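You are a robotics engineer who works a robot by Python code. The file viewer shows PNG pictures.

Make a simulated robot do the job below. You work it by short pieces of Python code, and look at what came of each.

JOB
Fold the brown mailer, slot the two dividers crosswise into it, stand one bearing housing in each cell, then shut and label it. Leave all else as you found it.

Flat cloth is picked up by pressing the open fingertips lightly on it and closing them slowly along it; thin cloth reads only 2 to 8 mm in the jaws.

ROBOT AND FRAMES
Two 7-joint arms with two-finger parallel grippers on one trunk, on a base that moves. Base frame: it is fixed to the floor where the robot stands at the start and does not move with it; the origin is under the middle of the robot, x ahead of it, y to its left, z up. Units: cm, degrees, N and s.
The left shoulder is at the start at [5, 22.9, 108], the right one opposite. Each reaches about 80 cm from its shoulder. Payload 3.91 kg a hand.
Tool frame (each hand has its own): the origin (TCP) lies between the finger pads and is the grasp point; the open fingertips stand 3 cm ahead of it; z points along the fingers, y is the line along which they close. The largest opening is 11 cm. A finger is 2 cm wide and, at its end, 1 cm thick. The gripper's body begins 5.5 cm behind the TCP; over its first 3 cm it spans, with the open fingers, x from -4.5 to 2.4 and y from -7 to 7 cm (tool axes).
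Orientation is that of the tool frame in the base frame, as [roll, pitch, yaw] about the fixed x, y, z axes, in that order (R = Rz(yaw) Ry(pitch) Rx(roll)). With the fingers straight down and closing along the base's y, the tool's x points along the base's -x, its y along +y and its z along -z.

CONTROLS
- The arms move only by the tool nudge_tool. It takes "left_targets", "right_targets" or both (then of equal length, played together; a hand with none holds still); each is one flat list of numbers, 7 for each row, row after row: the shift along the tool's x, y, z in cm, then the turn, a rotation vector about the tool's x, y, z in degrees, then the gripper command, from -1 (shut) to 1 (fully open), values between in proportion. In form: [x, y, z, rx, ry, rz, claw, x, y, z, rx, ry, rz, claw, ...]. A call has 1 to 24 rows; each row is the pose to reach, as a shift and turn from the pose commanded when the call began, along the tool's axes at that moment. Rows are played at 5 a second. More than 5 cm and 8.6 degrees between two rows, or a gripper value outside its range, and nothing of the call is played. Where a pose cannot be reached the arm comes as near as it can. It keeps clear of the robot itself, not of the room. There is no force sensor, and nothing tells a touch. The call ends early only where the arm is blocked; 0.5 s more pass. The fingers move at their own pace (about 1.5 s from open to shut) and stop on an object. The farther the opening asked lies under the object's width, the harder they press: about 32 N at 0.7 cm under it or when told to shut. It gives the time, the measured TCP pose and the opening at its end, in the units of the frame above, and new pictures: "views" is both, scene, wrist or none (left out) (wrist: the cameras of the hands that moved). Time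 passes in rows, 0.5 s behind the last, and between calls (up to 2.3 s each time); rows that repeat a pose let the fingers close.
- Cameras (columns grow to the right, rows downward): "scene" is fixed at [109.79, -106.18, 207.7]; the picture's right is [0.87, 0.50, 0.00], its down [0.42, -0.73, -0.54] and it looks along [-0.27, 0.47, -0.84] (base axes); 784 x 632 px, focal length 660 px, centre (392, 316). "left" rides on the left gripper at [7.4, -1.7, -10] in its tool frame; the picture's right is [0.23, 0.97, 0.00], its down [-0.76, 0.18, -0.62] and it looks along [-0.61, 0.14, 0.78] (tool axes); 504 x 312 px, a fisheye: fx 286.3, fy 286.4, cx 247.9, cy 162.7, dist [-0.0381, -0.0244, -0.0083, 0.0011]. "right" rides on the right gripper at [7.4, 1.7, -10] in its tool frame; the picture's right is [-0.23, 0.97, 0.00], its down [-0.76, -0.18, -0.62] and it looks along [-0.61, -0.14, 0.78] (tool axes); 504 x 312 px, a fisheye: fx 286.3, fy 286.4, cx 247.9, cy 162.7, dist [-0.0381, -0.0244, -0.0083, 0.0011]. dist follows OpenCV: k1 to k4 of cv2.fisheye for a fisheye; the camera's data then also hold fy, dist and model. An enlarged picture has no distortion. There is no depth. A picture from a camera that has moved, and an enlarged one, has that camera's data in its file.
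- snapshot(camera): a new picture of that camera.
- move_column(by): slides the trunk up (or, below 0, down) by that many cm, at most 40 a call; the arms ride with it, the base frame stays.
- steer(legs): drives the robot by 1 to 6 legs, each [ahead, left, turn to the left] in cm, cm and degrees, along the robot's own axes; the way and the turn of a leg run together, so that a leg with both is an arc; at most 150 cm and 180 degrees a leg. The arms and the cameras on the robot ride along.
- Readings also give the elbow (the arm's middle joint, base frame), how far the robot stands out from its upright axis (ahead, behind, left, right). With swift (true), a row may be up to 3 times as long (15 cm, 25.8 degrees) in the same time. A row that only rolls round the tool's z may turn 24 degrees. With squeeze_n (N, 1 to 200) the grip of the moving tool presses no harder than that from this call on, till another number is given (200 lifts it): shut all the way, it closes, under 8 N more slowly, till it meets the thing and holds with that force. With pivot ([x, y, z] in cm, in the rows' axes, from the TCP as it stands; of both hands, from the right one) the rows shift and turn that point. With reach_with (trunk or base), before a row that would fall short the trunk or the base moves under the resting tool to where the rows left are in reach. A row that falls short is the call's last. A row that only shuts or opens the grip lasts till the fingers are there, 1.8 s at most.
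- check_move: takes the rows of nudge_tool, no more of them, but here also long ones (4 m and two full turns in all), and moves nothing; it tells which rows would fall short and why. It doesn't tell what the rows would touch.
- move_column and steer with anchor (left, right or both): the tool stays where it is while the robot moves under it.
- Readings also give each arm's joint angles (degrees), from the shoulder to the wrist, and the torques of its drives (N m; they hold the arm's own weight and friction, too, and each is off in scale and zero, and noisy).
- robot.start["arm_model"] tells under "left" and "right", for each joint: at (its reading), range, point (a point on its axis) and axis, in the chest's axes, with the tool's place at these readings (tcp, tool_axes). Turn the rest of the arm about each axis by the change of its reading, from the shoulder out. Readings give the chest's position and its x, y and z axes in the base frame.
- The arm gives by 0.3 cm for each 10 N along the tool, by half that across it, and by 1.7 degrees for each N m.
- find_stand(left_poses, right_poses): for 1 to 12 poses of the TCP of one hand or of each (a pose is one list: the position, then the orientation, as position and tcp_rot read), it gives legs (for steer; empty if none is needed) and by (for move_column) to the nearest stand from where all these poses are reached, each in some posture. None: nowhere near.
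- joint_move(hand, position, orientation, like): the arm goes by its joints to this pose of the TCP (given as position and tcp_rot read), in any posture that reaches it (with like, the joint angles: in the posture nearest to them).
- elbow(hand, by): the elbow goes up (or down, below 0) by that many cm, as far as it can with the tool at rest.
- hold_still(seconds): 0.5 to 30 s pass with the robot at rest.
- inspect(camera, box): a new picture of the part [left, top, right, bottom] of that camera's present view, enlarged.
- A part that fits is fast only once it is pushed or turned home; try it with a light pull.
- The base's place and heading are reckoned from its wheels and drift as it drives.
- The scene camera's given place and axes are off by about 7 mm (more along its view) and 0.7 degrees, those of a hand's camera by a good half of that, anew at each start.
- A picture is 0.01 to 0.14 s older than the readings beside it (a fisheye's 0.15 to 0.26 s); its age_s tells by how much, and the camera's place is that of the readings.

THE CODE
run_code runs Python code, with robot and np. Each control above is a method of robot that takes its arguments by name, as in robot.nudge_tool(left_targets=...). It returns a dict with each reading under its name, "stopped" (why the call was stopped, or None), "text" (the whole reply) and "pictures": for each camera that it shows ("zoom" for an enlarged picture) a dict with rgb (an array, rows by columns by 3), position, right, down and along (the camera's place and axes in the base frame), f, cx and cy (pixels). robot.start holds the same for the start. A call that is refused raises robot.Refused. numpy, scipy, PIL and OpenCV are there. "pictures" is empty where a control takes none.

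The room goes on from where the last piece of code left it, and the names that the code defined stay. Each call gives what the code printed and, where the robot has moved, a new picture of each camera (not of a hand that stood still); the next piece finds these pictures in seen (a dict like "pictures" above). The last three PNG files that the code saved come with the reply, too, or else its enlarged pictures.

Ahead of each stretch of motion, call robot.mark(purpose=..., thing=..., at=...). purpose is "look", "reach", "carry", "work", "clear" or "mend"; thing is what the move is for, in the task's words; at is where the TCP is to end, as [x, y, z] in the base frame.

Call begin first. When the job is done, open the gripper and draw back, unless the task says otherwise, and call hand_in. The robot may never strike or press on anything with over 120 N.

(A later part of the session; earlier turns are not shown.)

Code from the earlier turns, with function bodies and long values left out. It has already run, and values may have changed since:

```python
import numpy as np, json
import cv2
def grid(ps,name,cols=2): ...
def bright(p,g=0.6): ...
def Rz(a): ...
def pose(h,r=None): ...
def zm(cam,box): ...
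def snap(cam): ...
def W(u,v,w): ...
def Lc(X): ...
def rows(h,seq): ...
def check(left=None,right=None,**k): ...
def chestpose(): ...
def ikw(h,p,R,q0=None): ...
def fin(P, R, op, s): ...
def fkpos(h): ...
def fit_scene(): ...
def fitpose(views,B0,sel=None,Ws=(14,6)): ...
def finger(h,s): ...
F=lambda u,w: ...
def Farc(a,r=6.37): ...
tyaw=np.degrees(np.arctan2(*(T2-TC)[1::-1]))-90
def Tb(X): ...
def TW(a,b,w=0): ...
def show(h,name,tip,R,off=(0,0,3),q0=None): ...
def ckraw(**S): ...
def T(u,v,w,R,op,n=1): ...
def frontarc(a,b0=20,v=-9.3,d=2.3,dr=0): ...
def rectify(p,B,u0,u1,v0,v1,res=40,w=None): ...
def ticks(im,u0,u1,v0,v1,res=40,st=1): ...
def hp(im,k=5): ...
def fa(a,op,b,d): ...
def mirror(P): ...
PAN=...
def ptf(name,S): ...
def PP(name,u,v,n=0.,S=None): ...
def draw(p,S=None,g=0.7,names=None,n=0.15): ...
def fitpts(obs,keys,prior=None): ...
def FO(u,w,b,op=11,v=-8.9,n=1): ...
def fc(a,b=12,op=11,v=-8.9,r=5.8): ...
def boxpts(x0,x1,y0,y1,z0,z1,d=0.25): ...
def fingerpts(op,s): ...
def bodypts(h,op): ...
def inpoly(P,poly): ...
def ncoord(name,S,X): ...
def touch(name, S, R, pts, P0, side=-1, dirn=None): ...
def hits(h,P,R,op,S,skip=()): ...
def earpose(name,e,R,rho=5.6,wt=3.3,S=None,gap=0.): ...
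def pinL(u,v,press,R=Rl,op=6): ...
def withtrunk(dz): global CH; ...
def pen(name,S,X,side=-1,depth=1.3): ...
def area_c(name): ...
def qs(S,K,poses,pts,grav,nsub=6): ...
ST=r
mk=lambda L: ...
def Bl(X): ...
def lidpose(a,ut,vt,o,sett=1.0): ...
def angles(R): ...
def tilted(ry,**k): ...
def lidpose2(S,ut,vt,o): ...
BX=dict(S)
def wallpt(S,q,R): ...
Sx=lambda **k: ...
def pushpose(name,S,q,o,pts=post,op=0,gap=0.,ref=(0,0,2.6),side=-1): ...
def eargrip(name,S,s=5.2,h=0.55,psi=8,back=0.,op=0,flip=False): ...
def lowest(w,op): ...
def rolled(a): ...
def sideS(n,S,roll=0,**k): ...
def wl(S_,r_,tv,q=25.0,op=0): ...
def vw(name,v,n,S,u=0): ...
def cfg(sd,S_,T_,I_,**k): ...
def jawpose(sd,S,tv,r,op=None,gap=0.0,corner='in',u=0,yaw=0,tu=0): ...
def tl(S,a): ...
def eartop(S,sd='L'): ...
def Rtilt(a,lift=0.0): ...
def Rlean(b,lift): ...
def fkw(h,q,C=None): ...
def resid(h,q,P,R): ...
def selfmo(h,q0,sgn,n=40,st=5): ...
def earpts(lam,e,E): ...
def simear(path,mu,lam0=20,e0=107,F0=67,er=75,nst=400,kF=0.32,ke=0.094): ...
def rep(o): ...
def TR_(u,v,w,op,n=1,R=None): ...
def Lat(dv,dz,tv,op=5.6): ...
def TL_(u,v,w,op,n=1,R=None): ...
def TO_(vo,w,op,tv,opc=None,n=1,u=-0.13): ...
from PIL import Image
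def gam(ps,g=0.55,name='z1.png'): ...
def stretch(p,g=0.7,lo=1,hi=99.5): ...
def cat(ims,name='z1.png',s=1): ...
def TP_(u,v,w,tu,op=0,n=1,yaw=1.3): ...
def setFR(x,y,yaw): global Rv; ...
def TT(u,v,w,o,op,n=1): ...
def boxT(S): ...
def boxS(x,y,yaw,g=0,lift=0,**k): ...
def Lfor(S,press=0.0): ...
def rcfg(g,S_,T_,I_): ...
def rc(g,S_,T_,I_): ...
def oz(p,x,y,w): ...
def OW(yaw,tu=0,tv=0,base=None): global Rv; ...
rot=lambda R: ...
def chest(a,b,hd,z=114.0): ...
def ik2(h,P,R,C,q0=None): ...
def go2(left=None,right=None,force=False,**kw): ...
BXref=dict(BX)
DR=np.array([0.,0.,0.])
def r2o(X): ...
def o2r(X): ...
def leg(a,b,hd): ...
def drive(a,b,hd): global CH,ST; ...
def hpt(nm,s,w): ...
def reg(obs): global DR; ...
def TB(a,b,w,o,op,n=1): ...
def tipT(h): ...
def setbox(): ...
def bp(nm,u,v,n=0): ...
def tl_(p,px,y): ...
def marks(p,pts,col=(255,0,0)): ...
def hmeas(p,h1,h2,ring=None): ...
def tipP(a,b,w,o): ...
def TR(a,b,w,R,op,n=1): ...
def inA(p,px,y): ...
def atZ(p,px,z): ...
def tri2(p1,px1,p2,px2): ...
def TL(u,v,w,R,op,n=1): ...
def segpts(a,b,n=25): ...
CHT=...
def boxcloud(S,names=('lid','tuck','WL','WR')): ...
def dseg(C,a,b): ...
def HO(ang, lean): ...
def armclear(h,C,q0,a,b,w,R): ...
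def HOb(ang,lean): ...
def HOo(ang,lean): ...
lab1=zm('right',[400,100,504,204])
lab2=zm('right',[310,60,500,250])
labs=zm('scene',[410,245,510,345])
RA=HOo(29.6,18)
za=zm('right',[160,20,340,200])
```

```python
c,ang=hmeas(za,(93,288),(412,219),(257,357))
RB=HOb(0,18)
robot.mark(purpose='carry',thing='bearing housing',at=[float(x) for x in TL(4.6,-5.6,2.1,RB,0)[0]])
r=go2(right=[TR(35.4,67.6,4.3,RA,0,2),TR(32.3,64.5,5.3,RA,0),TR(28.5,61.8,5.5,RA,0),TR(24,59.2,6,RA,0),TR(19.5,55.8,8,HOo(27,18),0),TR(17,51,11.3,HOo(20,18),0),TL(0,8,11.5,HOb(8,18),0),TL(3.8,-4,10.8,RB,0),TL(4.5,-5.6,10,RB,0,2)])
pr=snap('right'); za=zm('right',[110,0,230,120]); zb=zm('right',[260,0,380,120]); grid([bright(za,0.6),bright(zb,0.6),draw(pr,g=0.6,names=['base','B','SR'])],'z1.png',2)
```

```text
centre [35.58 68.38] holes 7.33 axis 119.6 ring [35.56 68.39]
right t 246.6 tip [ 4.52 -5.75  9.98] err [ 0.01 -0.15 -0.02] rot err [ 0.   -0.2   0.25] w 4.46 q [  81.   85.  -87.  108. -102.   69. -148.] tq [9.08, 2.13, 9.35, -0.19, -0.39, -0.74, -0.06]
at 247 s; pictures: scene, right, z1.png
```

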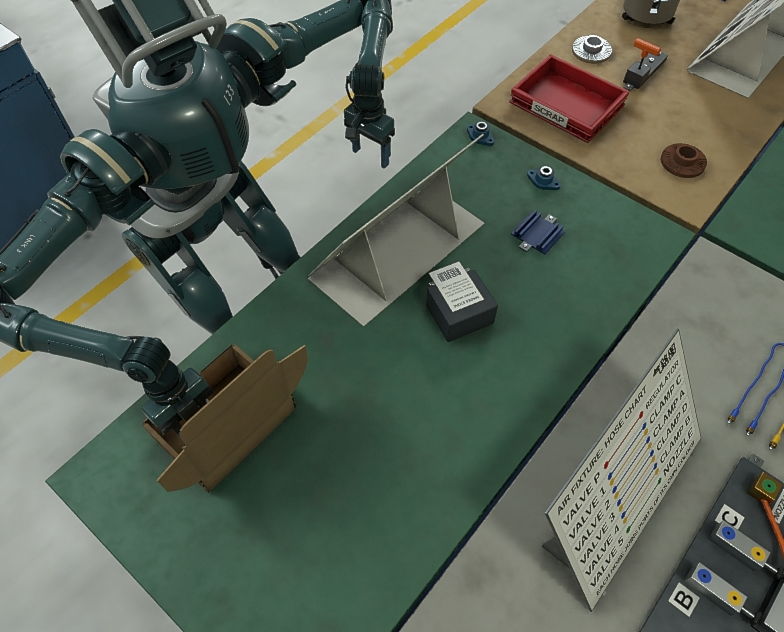

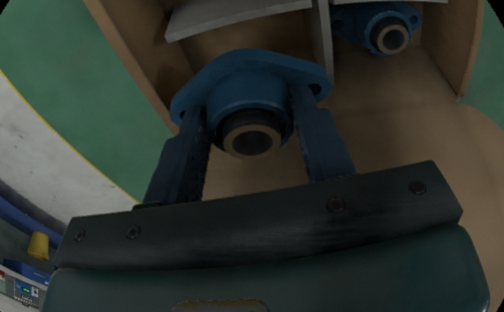

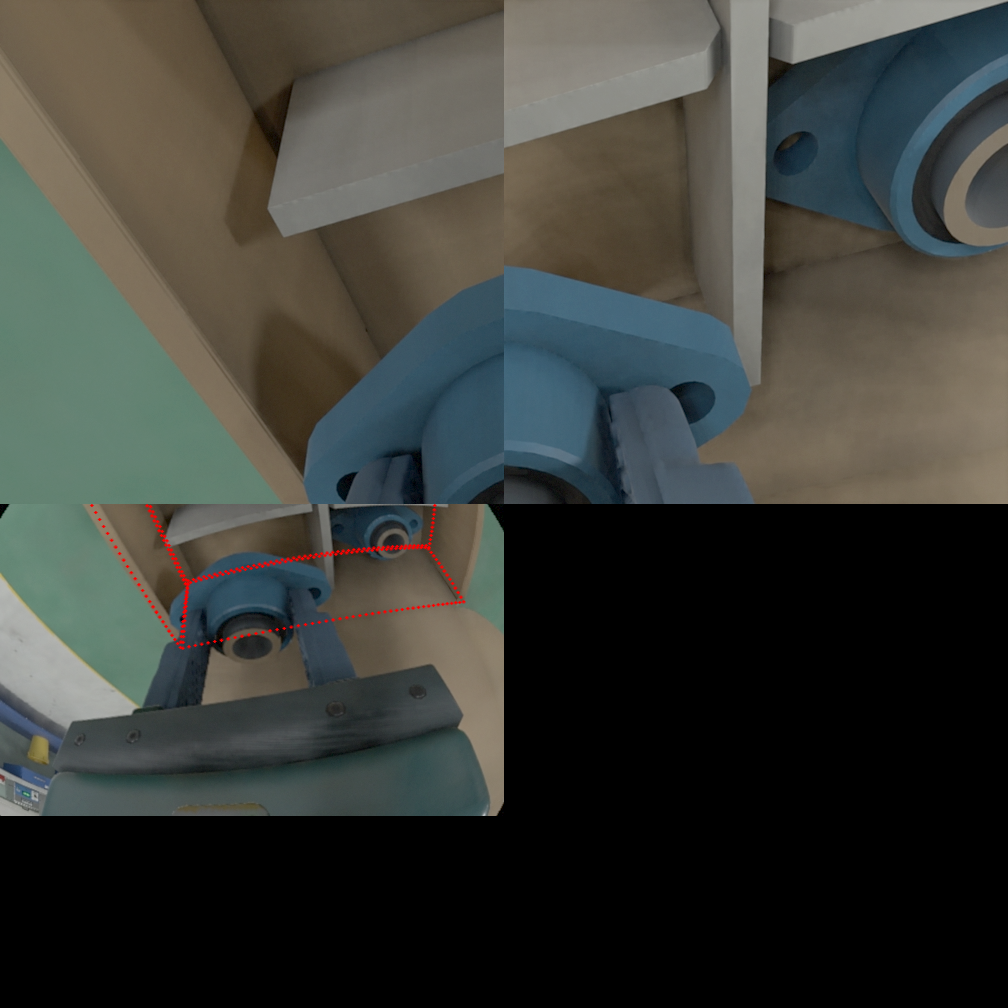

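```python
for px in [(285,236),(504,174)]: print('B back edge',px,np.round(Lc(oz(za,*px,5.35)),2))
for px in [(0,145),(708-504,88)]: print('B back edge',px,np.round(Lc(oz(zb,*px,5.35)),2))
for px in [(730-504,60),(734-504,320),(761-504,384)]: print('A',px,np.round(Lc(oz(zb,*px,5.35)),2))
for px in [(0,57),(300,468)]: print('wall top',px,np.round(Lc(oz(za,*px,7.4)),2))
for px in [(200,50),(375,350)]: print('wall foot',px,np.round(Lc(oz(za,*px,0.38)),2))
print('back foot',np.round(Lc(oz(zb,690-504,292,0.38)),2),np.round(Lc(oz(zb,900-504,240,0.38)),2))
P,R=pose('right'); tip=Lc(P+R@[0,0,3])
print('ends',np.round(Lc(oz(za,304,475,tip[2]-0.61)),2),np.round(Lc(oz(zb,750-504,392,tip[2]-0.61)),2),'near',np.round(Lc(oz(zb,5,310,tip[2]-0.61)),2))
```

```text
B back edge (285, 236) [ 1.42 -9.84  5.35]
B back edge (504, 174) [ 1.32 -5.61  5.35]
B back edge (0, 145) [ 1.22 -4.38  5.35]
B back edge (204, 88) [ 1.15 -0.93  5.35]
A (226, 60) [ 0.81 -0.58  5.35]
A (230, 320) [ 5.95 -0.39  5.35]
A (257, 384) [7.9  0.26 5.35]
wall top (0, 57) [ -2.95 -11.48   7.4 ]
wall top (300, 468) [  5.15 -11.15   7.4 ]
wall foot (200, 50) [ -0.06 -11.53   0.38]
wall foot (375, 350) [  7.85 -10.92   0.38]
back foot [ 8.89 -0.39  0.38] [8.75 4.99 0.38]
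ends [  3.54 -10.08   9.37] [ 4.14 -1.05  9.37] near [ 1.49 -4.68  9.37]
at 247 s; pictures: none, as the robot has not moved
```

```python
RB=HOb(1.8,18)
r=go2(right=[TL(5.25,-5.82,8.2,RB,0,2),TL(5.25,-5.85,3.5,RB,0,3),TL(5.25,-5.85,2.08,RB,0,2)])
```

```text
right t 249.1 tip [ 5.01 -5.88  2.05] err [-0.24 -0.02 -0.03] rot err [-0.    0.1  -0.15] w 4.46 q [  77.   81.  -97.  102. -107.   56. -147.] tq [10.07, 2.26, 9.37, -0.13, -0.18, -0.55, -0.15]
at 249 s; pictures: scene, right
```

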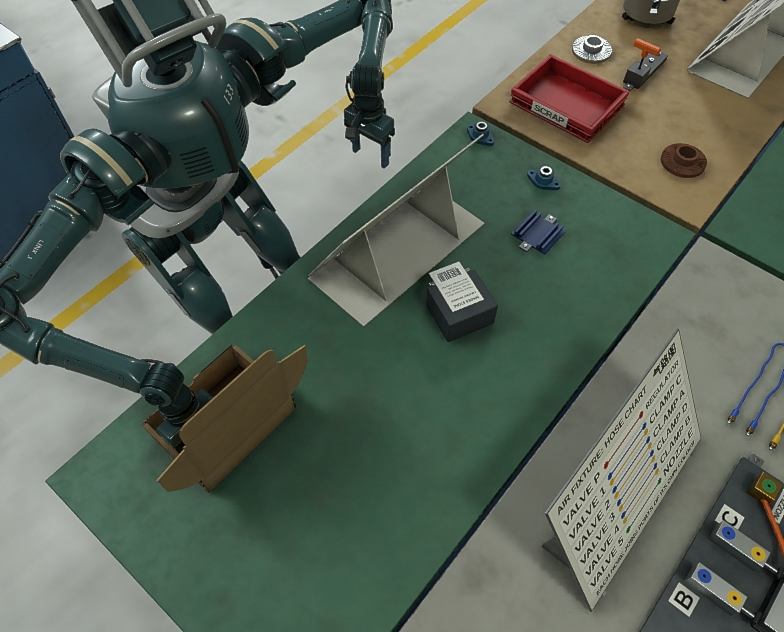

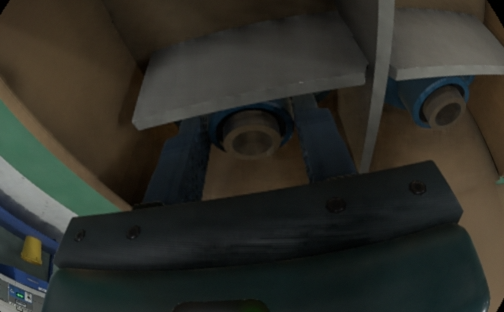

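```python
robot.mark(purpose='clear',thing='bearing housing',at=[float(x) for x in r2o(TW(3.5,62,18))])
r=go2(right=[TL(5.15,-5.85,2.08,RB,5.7),TL(4.4,-5.85,9.3,RB,5.7,3),TL(-1,-3,13,HOb(-5,14),7)])
p_h1=snap('right')
r=go2(right=[TB(9,43,15,(-45,6,0),7.5),TB(3,62,15,(-90,0,0),7.5)])
Image.fromarray(cv2.resize(bright(p_h1,0.6),None,fx=2,fy=2)).save('z1.png'); print(tipT('right'),tipT('left'))
for st in [(-26,114,0),(-26,118,0)]:
    C=chest(*st,z=114.5); o={}
    for h,t in (('left',(31.4,131,1.75,(95,0,0))),('right',(8.8,134.2,1.75,(-97,0,0)))):
        P,R=tipP(*t); q,e,pts=ik2(h,P,R,C,np.array(ST[h+'_joint angles'])); o[h]=np.array([Tb(p) for p in pts]); print(st,h,np.round(q),round(e,2),np.round(o[h][[3,5]]).tolist())
    print('gap',dseg(segpts(o['right'][3],o['right'][5]),o['left'][3],o['left'][5]),'chart',dseg(CHT,o['right'][3],o['right'][5]))
```

```text
right t 251.4 tip [-1.05 -2.91 12.91] err [-0.06  0.1  -0.09] rot err [-0.3  -0.08  0.28] w 6.98 q [  85.   89.  -86.  120. -100.   79. -136.] tq [6.0, 0.6, 7.09, -0.41, -0.18, -0.31, -0.07]
right t 254.1 tip [-16.21  30.33  15.11] err [ 0.1  -0.03  0.11] rot err [-0.1  -0.1  -0.15] w 7.45 q [ 93.  29. -87. 130. -85.  92.  19.] tq [11.0, -0.28, 6.62, -0.64, -0.03, -0.25, -0.05]
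[ 3.11 61.96 15.11] [ 0.93 96.3  14.85]
(-26, 114, 0) left [ 81.  25. -95.  64. -94.  79. -48.] 0.0 [[8.0, 148.0, 30.0], [31.0, 131.0, 24.0]]
(-26, 114, 0) right [  70.  -21.  -90.   66. -110.   89.    7.] 0.17 [[6.0, 104.0, 25.0], [9.0, 134.0, 24.0]]
gap 11.592078808515891 chart 15.024986621388862
(-26, 118, 0) left [ 81.  20. -95.  62. -94.  79. -45.] 0.0 [[8.0, 150.0, 30.0], [31.0, 131.0, 24.0]]
(-26, 118, 0) right [  80.  -14. -100.   77.  -98.   81.   12.] 0.0 [[8.0, 105.0, 29.0], [9.0, 134.0, 24.0]]
gap 12.309277794153662 chart 14.78214146520096
at 254 s; pictures: scene, right, z1.png
```

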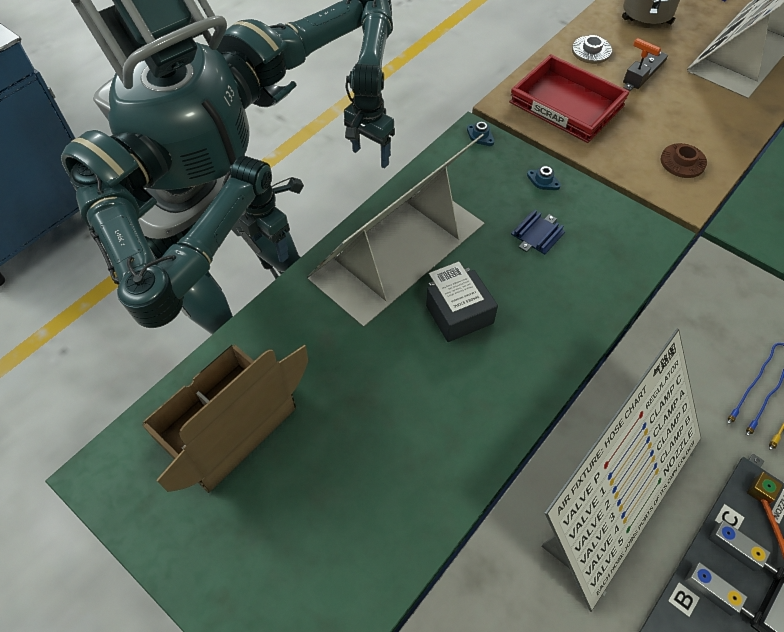

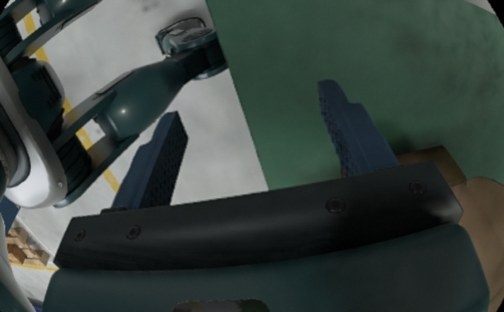

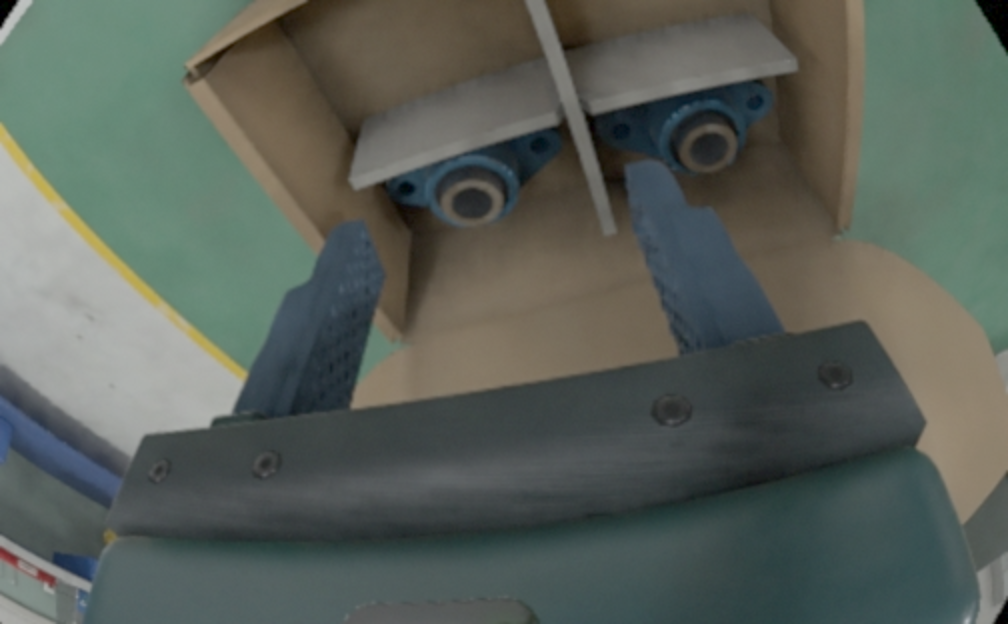

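```python
reg([(p_h1,bp('SR',8.5,-19.25),(196,169)),(p_h1,bp('SL',8.5,19.25),(424,115)),(p_h1,bp('base',8.2,-11.1,0.15),(206,116)),(p_h1,bp('F',-15.57,-11.58),(94,33))]); setbox()
print(tipT('right'),tipT('left'),np.round(Tb(o2r(ST['chest position'])),1),ST['robot x, y, heading'][2]-tyaw-DR[2], leg(-26,117,0))
```

```text
DR [-0.64  0.31  0.23] res [-0.01  0.27  0.26  0.05 -0.08  0.2  -0.16 -0.23]
[ 3.13 62.12 15.11] [ 1.66 96.5  14.85] [-26.2  66.2  34.5] 4.499065768679721 [2.3, 50.6, -4.5]
at 254 s; pictures: none, as the robot has not moved
```

```python
robot.mark(purpose='reach',thing='bearing housings',at=[float(x) for x in r2o(TW(31.4,131,4.8))])
r=drive(-26,118,0)
pl,pr=snap('left'),snap('right'); print(tipT('left'),tipT('right'))
pts=[hpt(n,s,w) for n in ('H3','H4') for s,w in ((1,1.1),(-1,1.1),(0,4))]
grid([marks(pl,pts),marks(pr,pts)],'z1.png',2)
```

```text
leg [2.3, 51.6, -4.5] stopped None t 259.3 now [-25.8 119.7] -0.2 chest z 114.37
[  4.45 147.59  14.85] [  3.1  113.25  14.9 ]
at 259 s; pictures: scene, right, left, z1.png
```

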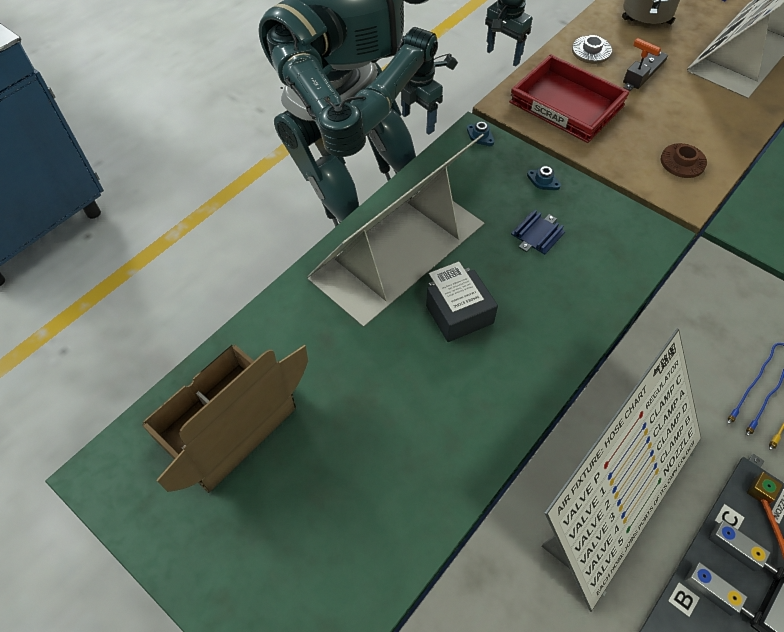

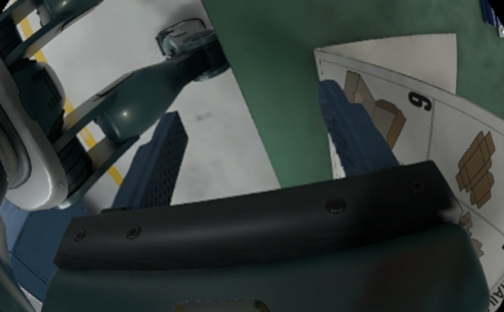

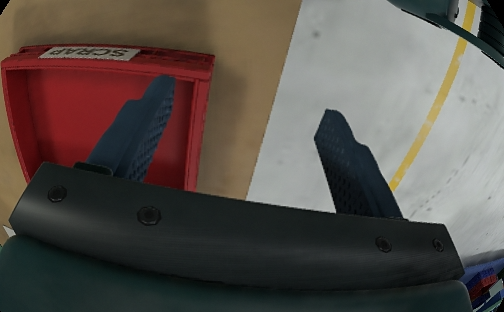

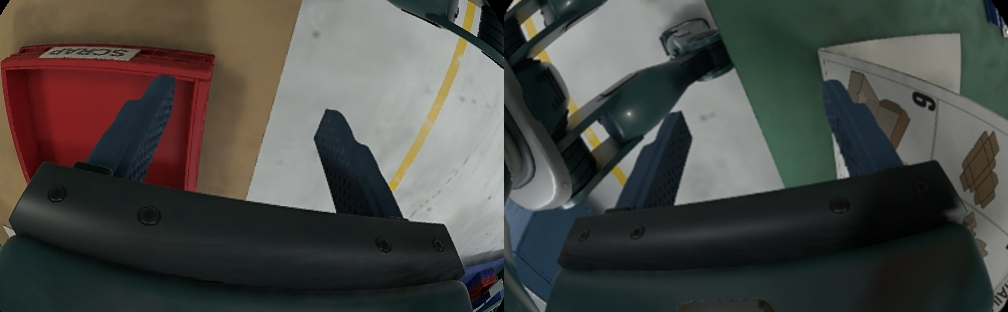

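```python
RL=HOo(95,-6); RR=HOo(-97,-6)
r=go2(left=[TR(18,137.5,13,HOo(93,-3),7.5),TR(29,132,8,RL,7.5),TR(31.4,131.3,6.2,RL,7.5,2)],right=[TR(3.5,116,14.5,HOo(-91,-1),7.5,3),TR(7,127,10,HOo(-95,-4),7.5),TR(8.7,133.7,6.2,RR,7.5,3)])
za=zm('left',[150,0,350,200]); zb=zm('right',[150,0,350,200]); print(tipT('left'),tipT('right'))
grid([bright(za,0.7),bright(zb,0.7)],'z1.png',2)
```

```text
left t 261.6 tip [ 10.25 100.58   5.9 ] err [ 0.09  0.17 -0.3 ] rot err [-0.03  0.3   0.07] w 7.54 q [ 83.  23. -91.  66. -90.  80. -42.] tq [19.83, -0.62, 3.17, 1.18, 0.03, -0.05, 0.08]
right t 261.6 tip [-12.86 102.02   6.45] err [-0.28 -0.15  0.26] rot err [-0.3   0.03  0.1 ] w 7.45 q [ 83.  -5. -94.  91. -99.  81.  14.] tq [12.6, -0.4, 7.82, 0.46, -0.12, -0.34, -0.05]
[ 31.48 131.47   5.9 ] [  8.41 133.54   6.45]
at 262 s; pictures: scene, right, left, z1.png
```

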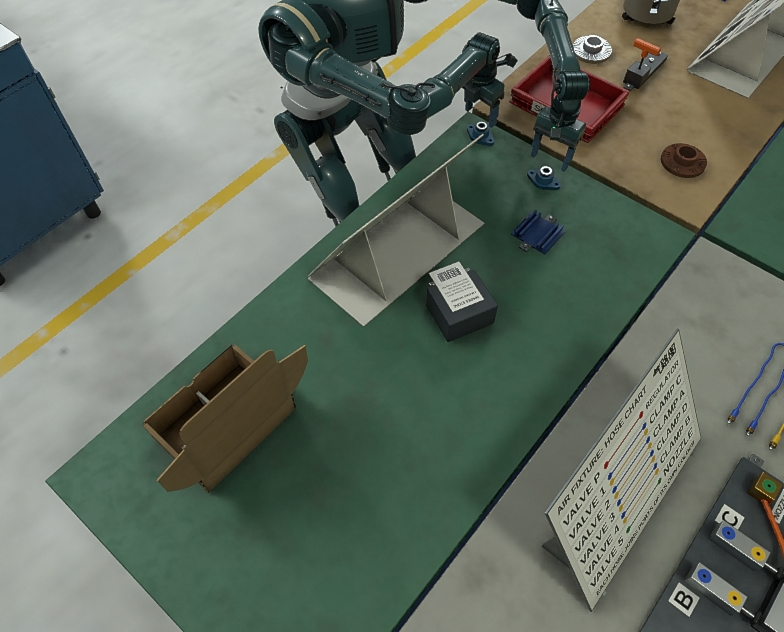

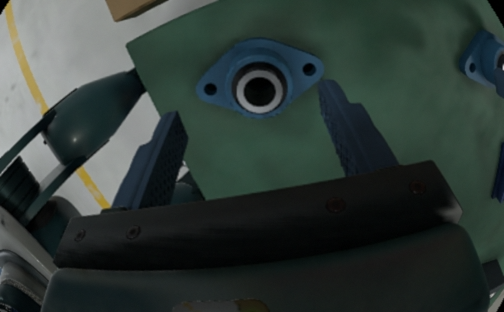

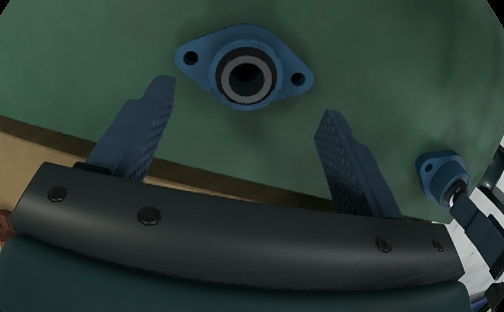

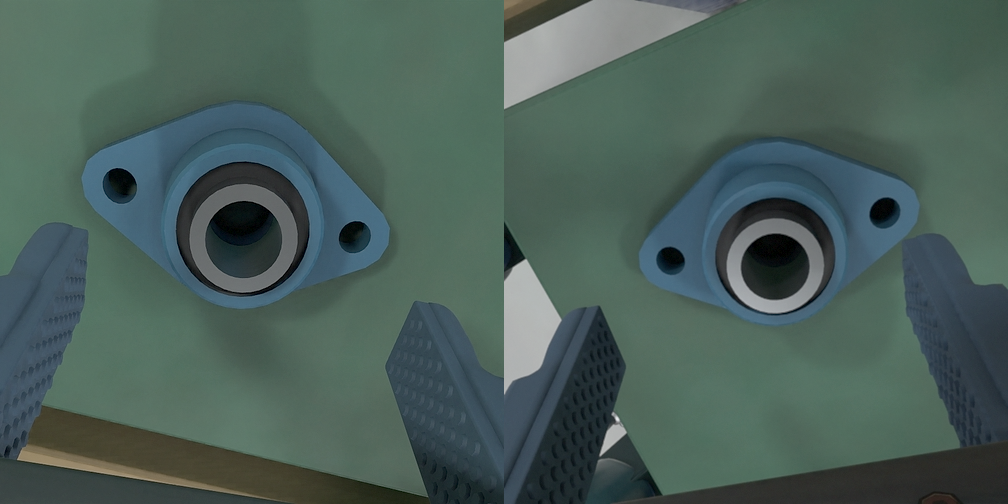

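```python
c3,a3=hmeas(za,(119,186),(355,237),(243,238)); c4,a4=hmeas(zb,(670-504,261),(885-504,213),(776-504,266))
```

```text
centre [ 31.76 130.73] holes 7.3 axis 5.6 ring [ 31.78 130.68]
centre [  8.97 133.62] holes 7.21 axis 172.8 ring [  9.01 133.66]
at 262 s; pictures: none, as the robot has not moved
```

```python
RL=HOo(95.6,-6); RR=HOo(-97.2,-6)
r=go2(left=[TR(31.68,130.5,1.9,RL,6.2,4),TR(31.68,130.5,1.9,RL,0)],right=[TR(8.95,133.75,1.65,RR,6.2,4),TR(8.95,133.75,1.65,RR,0)])
za=zm('left',[160,20,340,200]); zb=zm('right',[160,20,340,200]); print(tipT('left'),tipT('right'))
grid([bright(za,0.7),bright(zb,0.7)],'z1.png',2)
```

```text
left t 263.7 tip [10.41 99.6   1.99] err [-0.06 -0.01  0.09] rot err [-0.12  0.18 -0.02] w 4.43 q [ 80.  20. -92.  63. -92.  76. -42.] tq [20.5, 0.48, 2.96, 1.55, 0.05, -0.21, 0.12]
right t 263.7 tip [-12.37 102.24   1.72] err [-0.04  0.02  0.08] rot err [-0.4   0.04  0.2 ] w 4.47 q [  78.   -6.  -99.   87. -102.   76.   12.] tq [12.26, -1.46, 7.49, 0.59, 0.11, -0.25, -0.19]
[ 31.61 130.49   1.99] [  8.9  133.75   1.72]
at 264 s; pictures: scene, right, left, z1.png
```

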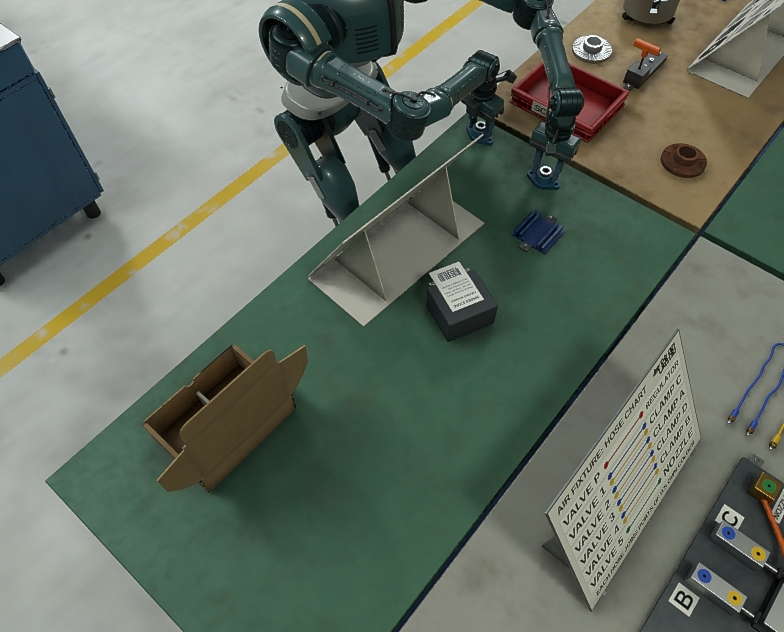

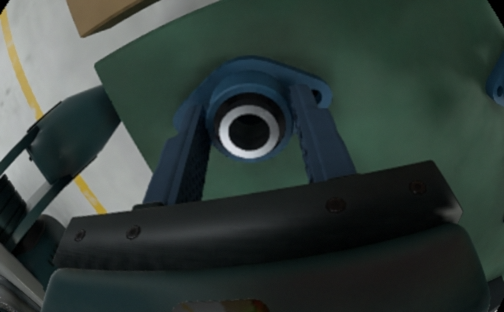

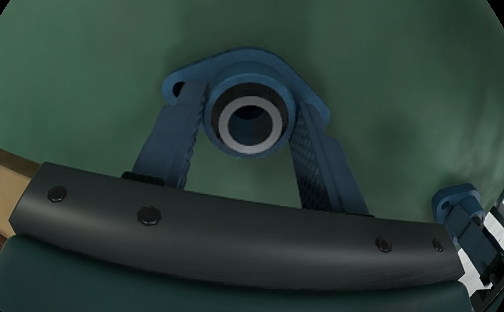

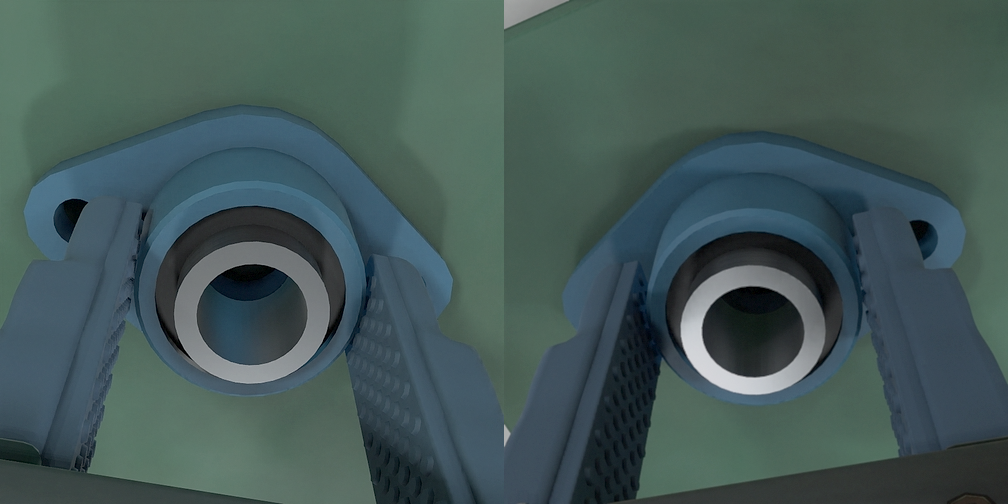

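```python
for h,p,px,Rr,ang in (('left',za,(252,311),RL,95.6),('right',zb,(753-504,330),RR,-97.2)):
    t=tipT(h); d=Tb(o2r(oz(p,*px,4.0)))[:2]-t[:2]; print(h,'offset in hand',np.round(Rz(-ang)[:2,:2]@d,2))
robot.mark(purpose='carry',thing='bearing housings',at=[float(x) for x in W(-4,5.7,5.4)])
r=go2(right=[TR(8.8,133.5,6,RR,0,2),TR(6,124,12,HOo(-70,-6),0),TR(4,110,14,HOo(-35,-6),0),TR(3.5,98,14,HOo(0,-6),0)],
      left=[TR(31.6,130.6,6.5,RL,0,2),TR(27,133,12,HOo(75,-6),0),TR(16,139,14,HOo(40,-6),0),TR(3.5,143,14,HOo(0,-6),0)])
print(tipT('left'),tipT('right'),leg(-26,31,-1))
```

```text
left offset in hand [0.02 0.03]
right offset in hand [-0.02 -0.09]
left t 267.4 tip [-18.2  111.28  13.94] err [-0.18 -0.05 -0.06] rot err [-0.3  -0.11  0.03] w 4.43 q [  88.   67.  -85.  136.  -82.   95. -111.] tq [11.33, -0.24, 3.13, 0.65, 0.24, 0.41, 0.17]
right t 267.4 tip [-16.62  66.14  14.13] err [ 0.19 -0.21  0.13] rot err [-0.21  0.29  0.12] w 4.47 q [  86.   63.  -83.  135.  -82.   96. -108.] tq [9.29, 0.23, 6.91, -0.31, 0.18, -0.14, -0.06]
[  3.33 142.94  13.94] [ 3.67 97.78 14.13] [0.8, -88.7, -0.8]
at 267 s; pictures: scene, right, left
```

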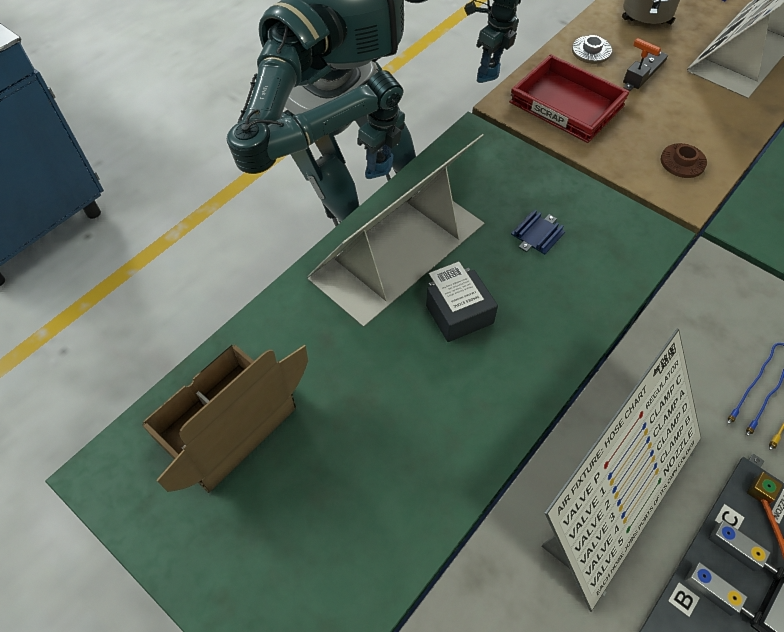

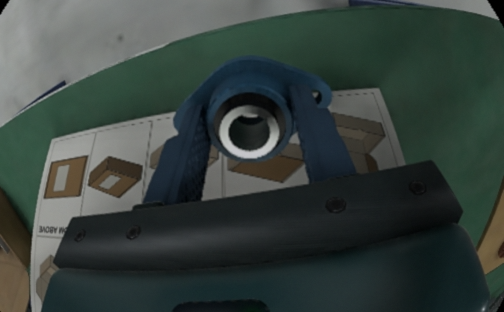

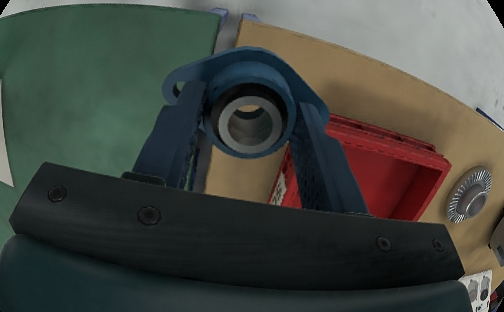

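```python
r=drive(-26,28.5,-1)
pl,pr=snap('left'),snap('right'); print(tipT('left'),tipT('right'))
grid([draw(pl,g=0.6,names=['base','F','B','SL','SR']),draw(pr,g=0.6,names=['base','F','B','SL','SR'])],'z1.png',2)
```

```text
leg [0.8, -91.2, -0.8] stopped None t 275.7 now [-26.7  27.6] -2.0 chest z 114.59
[ 3.29 49.92 13.91] [ 2.06  4.82 14.13]
at 276 s; pictures: scene, right, left, z1.png
```

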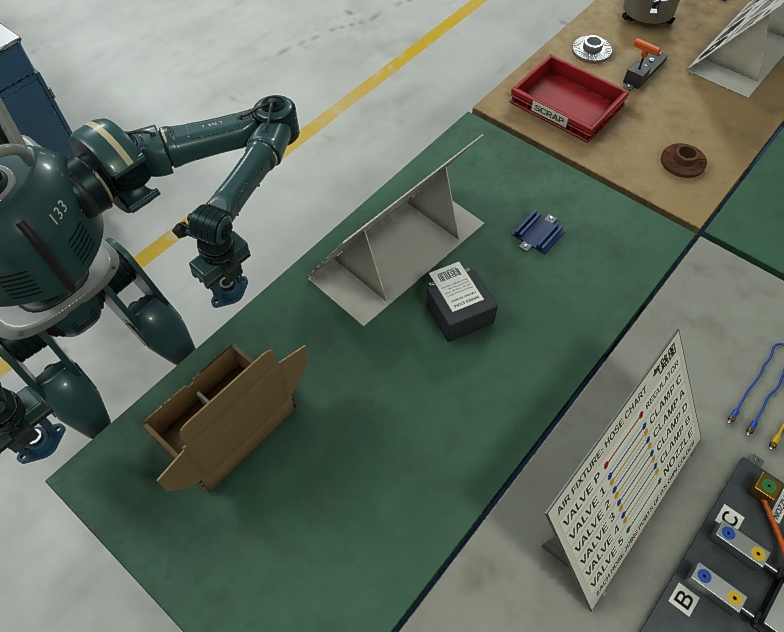

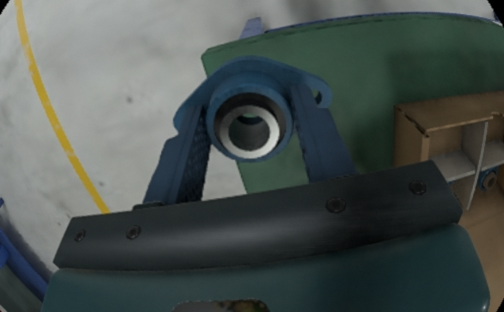

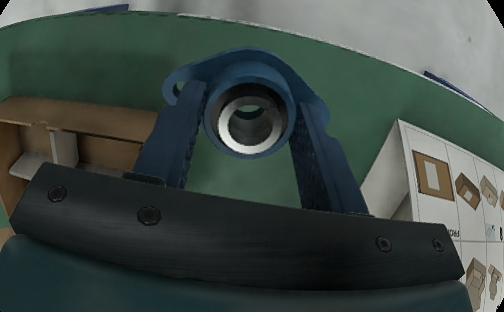

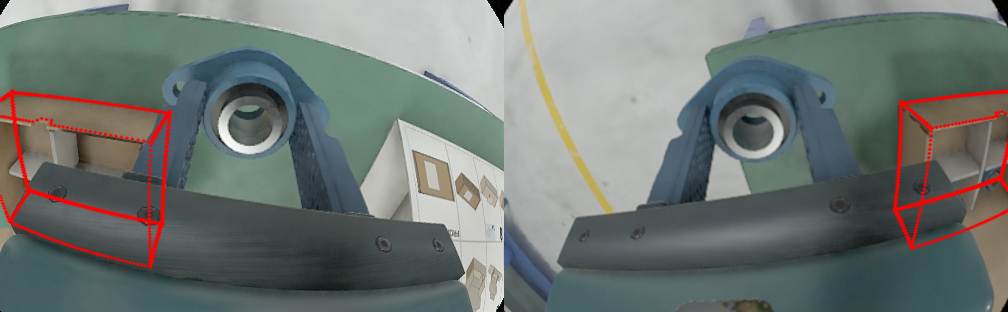

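```python
zl=zm('left',[0,70,120,190]); zr=zm('right',[384,70,504,190])
RL=HOb(0,-6); RR=HOb(0,-6)
robot.mark(purpose='carry',thing='bearing housing',at=[float(x) for x in TL(-4,5.7,2.4,RL,0)[0]])
r=go2(left=[TL(-6,8,11.8,RL,0),TL(-3.8,5.6,10.3,RL,0,2)])
pl=snap('left'); za=zm('left',[110,0,230,120]); zb=zm('left',[260,0,380,120]); grid([bright(za,0.6),bright(zb,0.6),draw(pl,g=0.6,names=['base','F','B','SL','SR']),bright(zr,0.6)],'z1.png',2)
```

```text
left t 277.3 tip [-4.05  5.75 10.24] err [-0.25  0.14 -0.06] rot err [0.2  0.   0.05] w 4.43 q [  84.   34.  -88.  105.  -89.   92. -108.] tq [18.56, 0.6, 4.71, 1.62, 0.13, 0.17, 0.15]
at 277 s; pictures: scene, left, z1.png
```

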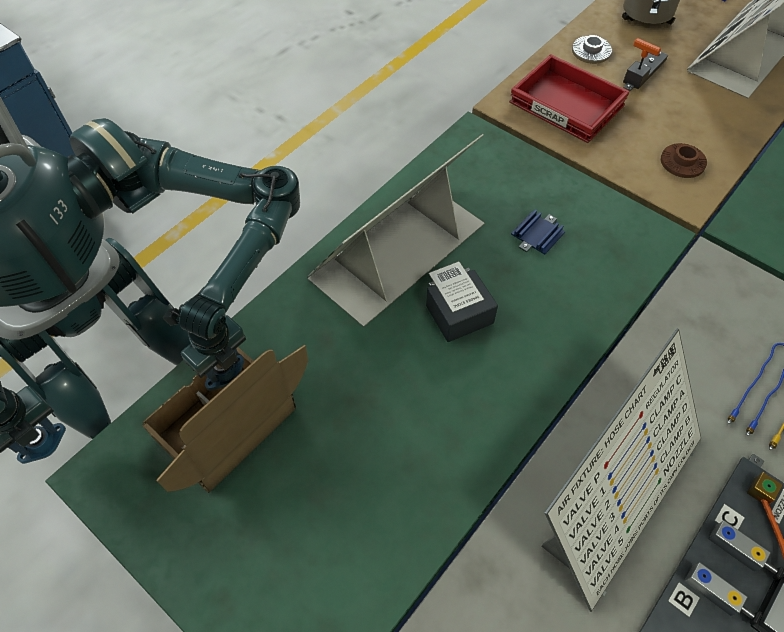

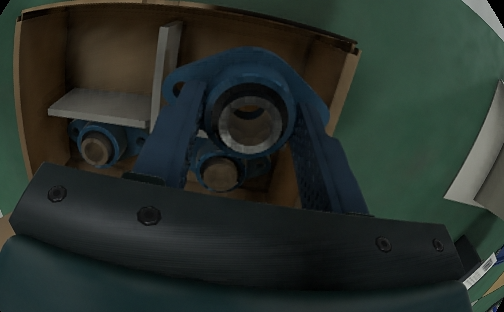

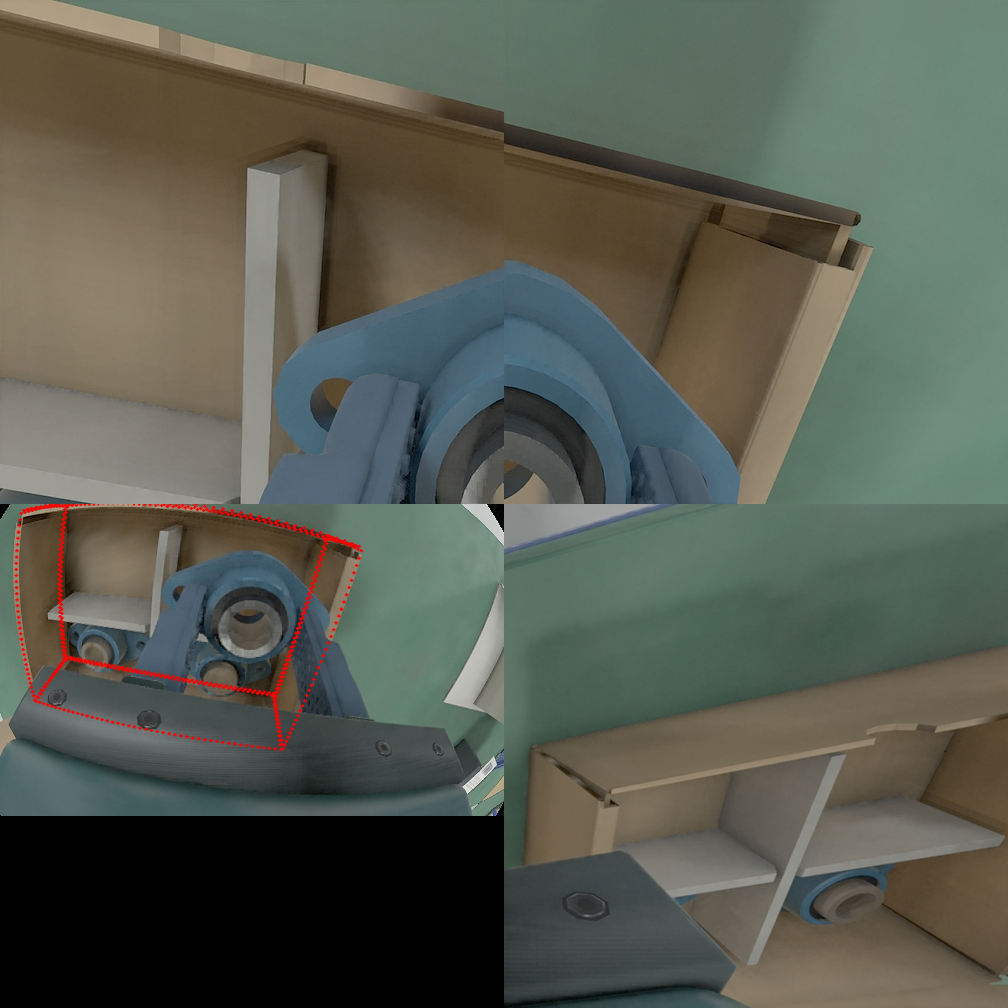

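```python
zc=zm('left',[0,0,130,130]); Image.fromarray(bright(zc,0.6)).save('z1.png')
for px in [(248,168),(280,174),(270,470),(242,470)]: print('A',px,np.round(Lc(oz(za,*px,5.35)),2))
for px in [(0,464),(238,503)]: print('B front top',px,np.round(Lc(oz(za,*px,5.35)),2))
for px in [(0,378),(240,424)]: print('B foot',px,np.round(Lc(oz(za,*px,0.38)),2))
for px in [(0,12),(504,133),(160,46),(304,83)]: print('F inner top',px,np.round(Lc(oz(za,*px,7.24)),2))
for px in [(856-504,225),(819-504,264),(737-504,460),(873-504,248)]: print('wall top',px,np.round(Lc(oz(zb,*px,7.4)),2))
for px in [(707-504,222),(657-504,355)]: print('wall foot',px,np.round(Lc(oz(zb,*px,0.38)),2))
P,R=pose('left'); tip=Lc(P+R@[0,0,3])
print('ends',np.round(Lc(oz(za,275,400,tip[2]-0.89)),2),np.round(Lc(oz(zb,738-504,485,tip[2]-0.89)),2),'near',np.round(Lc(oz(zb,5,262,tip[2]-0.89)),2))
```

```text
A (248, 168) [-6.63 -0.41  5.35]
A (280, 174) [-6.66  0.17  5.35]
A (270, 470) [-0.67  0.3   5.35]
A (242, 470) [-0.54 -0.31  5.35]
B front top (0, 464) [ 0.42 -5.49  5.35]
B front top (238, 503) [ 0.29 -0.37  5.35]
B foot (0, 378) [ 0.48 -7.83  0.38]
B foot (240, 424) [ 0.42 -1.62  0.38]
F inner top (0, 12) [-8.2  -3.69  7.24]
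F inner top (504, 133) [-8.33  4.14  7.24]
F inner top (160, 46) [-8.3  -1.34  7.24]
F inner top (304, 83) [-8.3   0.88  7.24]
wall top (352, 225) [-8.5  11.52  7.4 ]
wall top (315, 264) [-7.78 11.16  7.4 ]
wall top (233, 460) [-4.03 11.11  7.4 ]
wall top (369, 248) [-8.23 11.98  7.4 ]
wall foot (203, 222) [-7.5  11.04  0.38]
wall foot (153, 355) [-4.16 10.9   0.38]
ends [-3.78  1.15  9.35] [-4.19 10.48  9.35] near [-6.91  5.58  9.35]
at 277 s; pictures: z1.png
```

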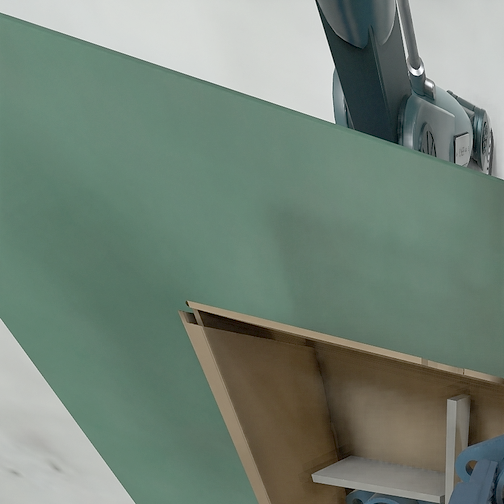

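```python
RL=HOb(0,-6)
r=go2(left=[TL(-3.3,5.45,8.5,RL,0,2),TL(-3.3,5.45,3.8,RL,0,3),TL(-3.3,5.45,2.35,RL,0,2)])
```

```text
left t 279.1 tip [-3.45  5.55  2.21] err [-0.15  0.09 -0.14] rot err [ 0.2  -0.1   0.05] w 4.43 q [  78.   32.  -93.  100.  -96.   84. -111.] tq [18.54, -0.42, 4.44, 2.08, 0.12, 0.37, 0.14]
at 279 s; pictures: scene, left
```

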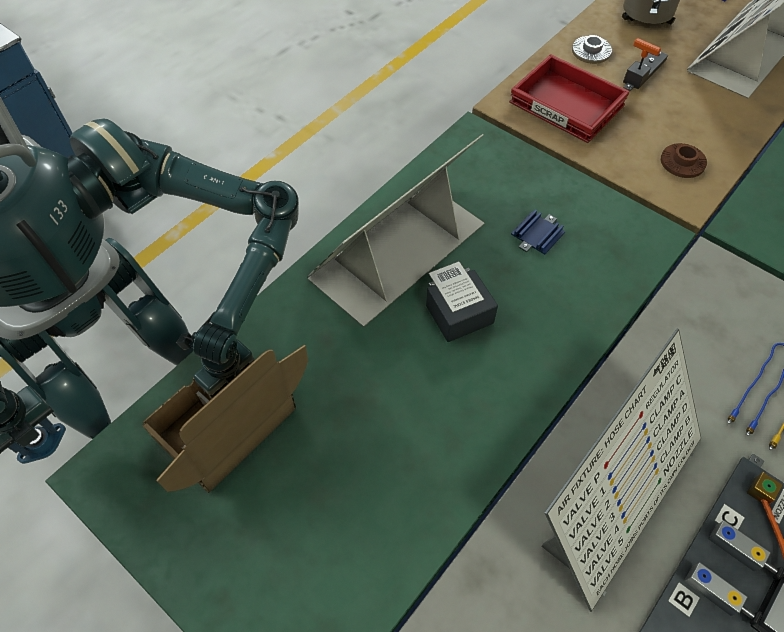

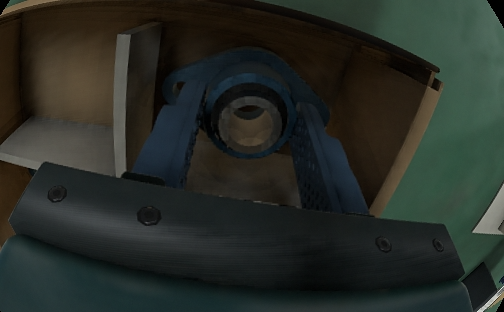

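```python
for k in ['base','F','B','lid','tuck','WL','WR','SL','TL','IL','eFL','eBL']: print(k,PAN[k][:3],np.round(PAN[k][3],2).tolist())
print(BX)
zs=zm('scene',[120,330,320,510]); Image.fromarray(draw(zs,S=BXref,g=0.7,names=['lid','tuck','WL','WR','B'])).save('z1.png')
```

```text
base (None, None, None) [[-8.33, -11.9], [8.33, -11.9], [8.33, 11.9], [-8.33, 11.9]]
F ('base', (-8.33, 0), (0, 1)) [[-8.33, -11.58], [-15.57, -11.58], [-15.57, -1.3], [-14.6, -0.7], [-14.6, 0.7], [-15.57, 1.3], [-15.57, 11.58], [-8.33, 11.58]]
B ('base', (8.33, 0), (0, -1)) [[8.33, -11.58], [15.72, -11.58], [15.72, 11.58], [8.33, 11.58]]
lid ('B', (15.72, 0), (0, -1)) [[15.72, -10.8], [32.2, -10.8], [32.2, 10.8], [15.72, 10.8]]
tuck ('lid', (32.2, 0), (0, -1)) [[32.2, -10.2], [36.9, -10.2], [38.2, -9.6], [38.8, -8.2], [38.8, 8.2], [38.2, 9.6], [36.9, 10.2], [32.2, 10.2]]
WL ('lid', (0, 10.8), (1, 0)) [[16.0, 10.8], [16.15, 11.8], [16.8, 13.0], [17.9, 14.3], [19.5, 15.6], [21.2, 16.5], [22.9, 17.12], [29.2, 17.12], [31.5, 10.8]]
WR ('lid', (0, -10.8), (-1, 0)) [[16.0, -10.8], [16.15, -11.8], [16.8, -13.0], [17.9, -14.3], [19.5, -15.6], [21.2, -16.5], [22.9, -17.12], [29.2, -17.12], [31.5, -10.8]]
SL ('base', (0, 11.9), (1, 0)) [[-8.5, 11.9], [-8.5, 19.25], [8.5, 19.25], [8.5, 11.9]]
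TL ('SL', (0, 19.25), (1, 0)) [[-8.1, 19.25], [-8.1, 19.88], [8.1, 19.88], [8.1, 19.25]]
IL ('TL', (0, 19.88), (1, 0)) [[-8.1, 19.88], [-7.8, 26.95], [-6.0, 26.95], [-5.8, 27.3], [-3.05, 27.3], [-2.85, 26.95], [2.85, 26.95], [3.05, 27.3], [5.8, 27.3], [6.0, 26.95], [7.8, 26.95], [8.1, 19.88]]
eFL ('F', (0, 11.58), (1, 0)) [[-8.72, 11.58], [-8.72, 19.2], [-9.05, 19.55], [-13.85, 19.55], [-15.05, 17.05], [-15.4, 11.58]]
eBL ('B', (0, 11.58), (1, 0)) [[8.72, 11.58], [8.72, 19.2], [9.05, 19.55], [13.85, 19.55], [15.05, 17.05], [15.4, 11.58]]
{'base': 0.0, 'F': np.float64(85.76135619722801), 'B': np.float64(86.9306867342277), 'lid': 0, 'tuck': 0.0, 'eFL': 90, 'eBL': 90, 'SL': 90, 'TL': 90, 'IL': 90, 'WL': np.float64(0.1115581996010235), 'slotLa': 0.0, 'slotLb': 0.0, 'eFR': 90, 'eBR': 90, 'SR': 90, 'TR': 90, 'IR': 90, 'WR': np.float64(1.0507479209531956), 'slotRa': 0.0, 'slotRb': 0.0, 'x': np.float64(51.427184584770785), 'y': np.float64(-77.38616654712763), 'yaw': np.float64(-11.365927976926832), 'z': np.float64(0.08), 'rx': 0, 'ry': 0}
at 279 s; pictures: z1.png
```

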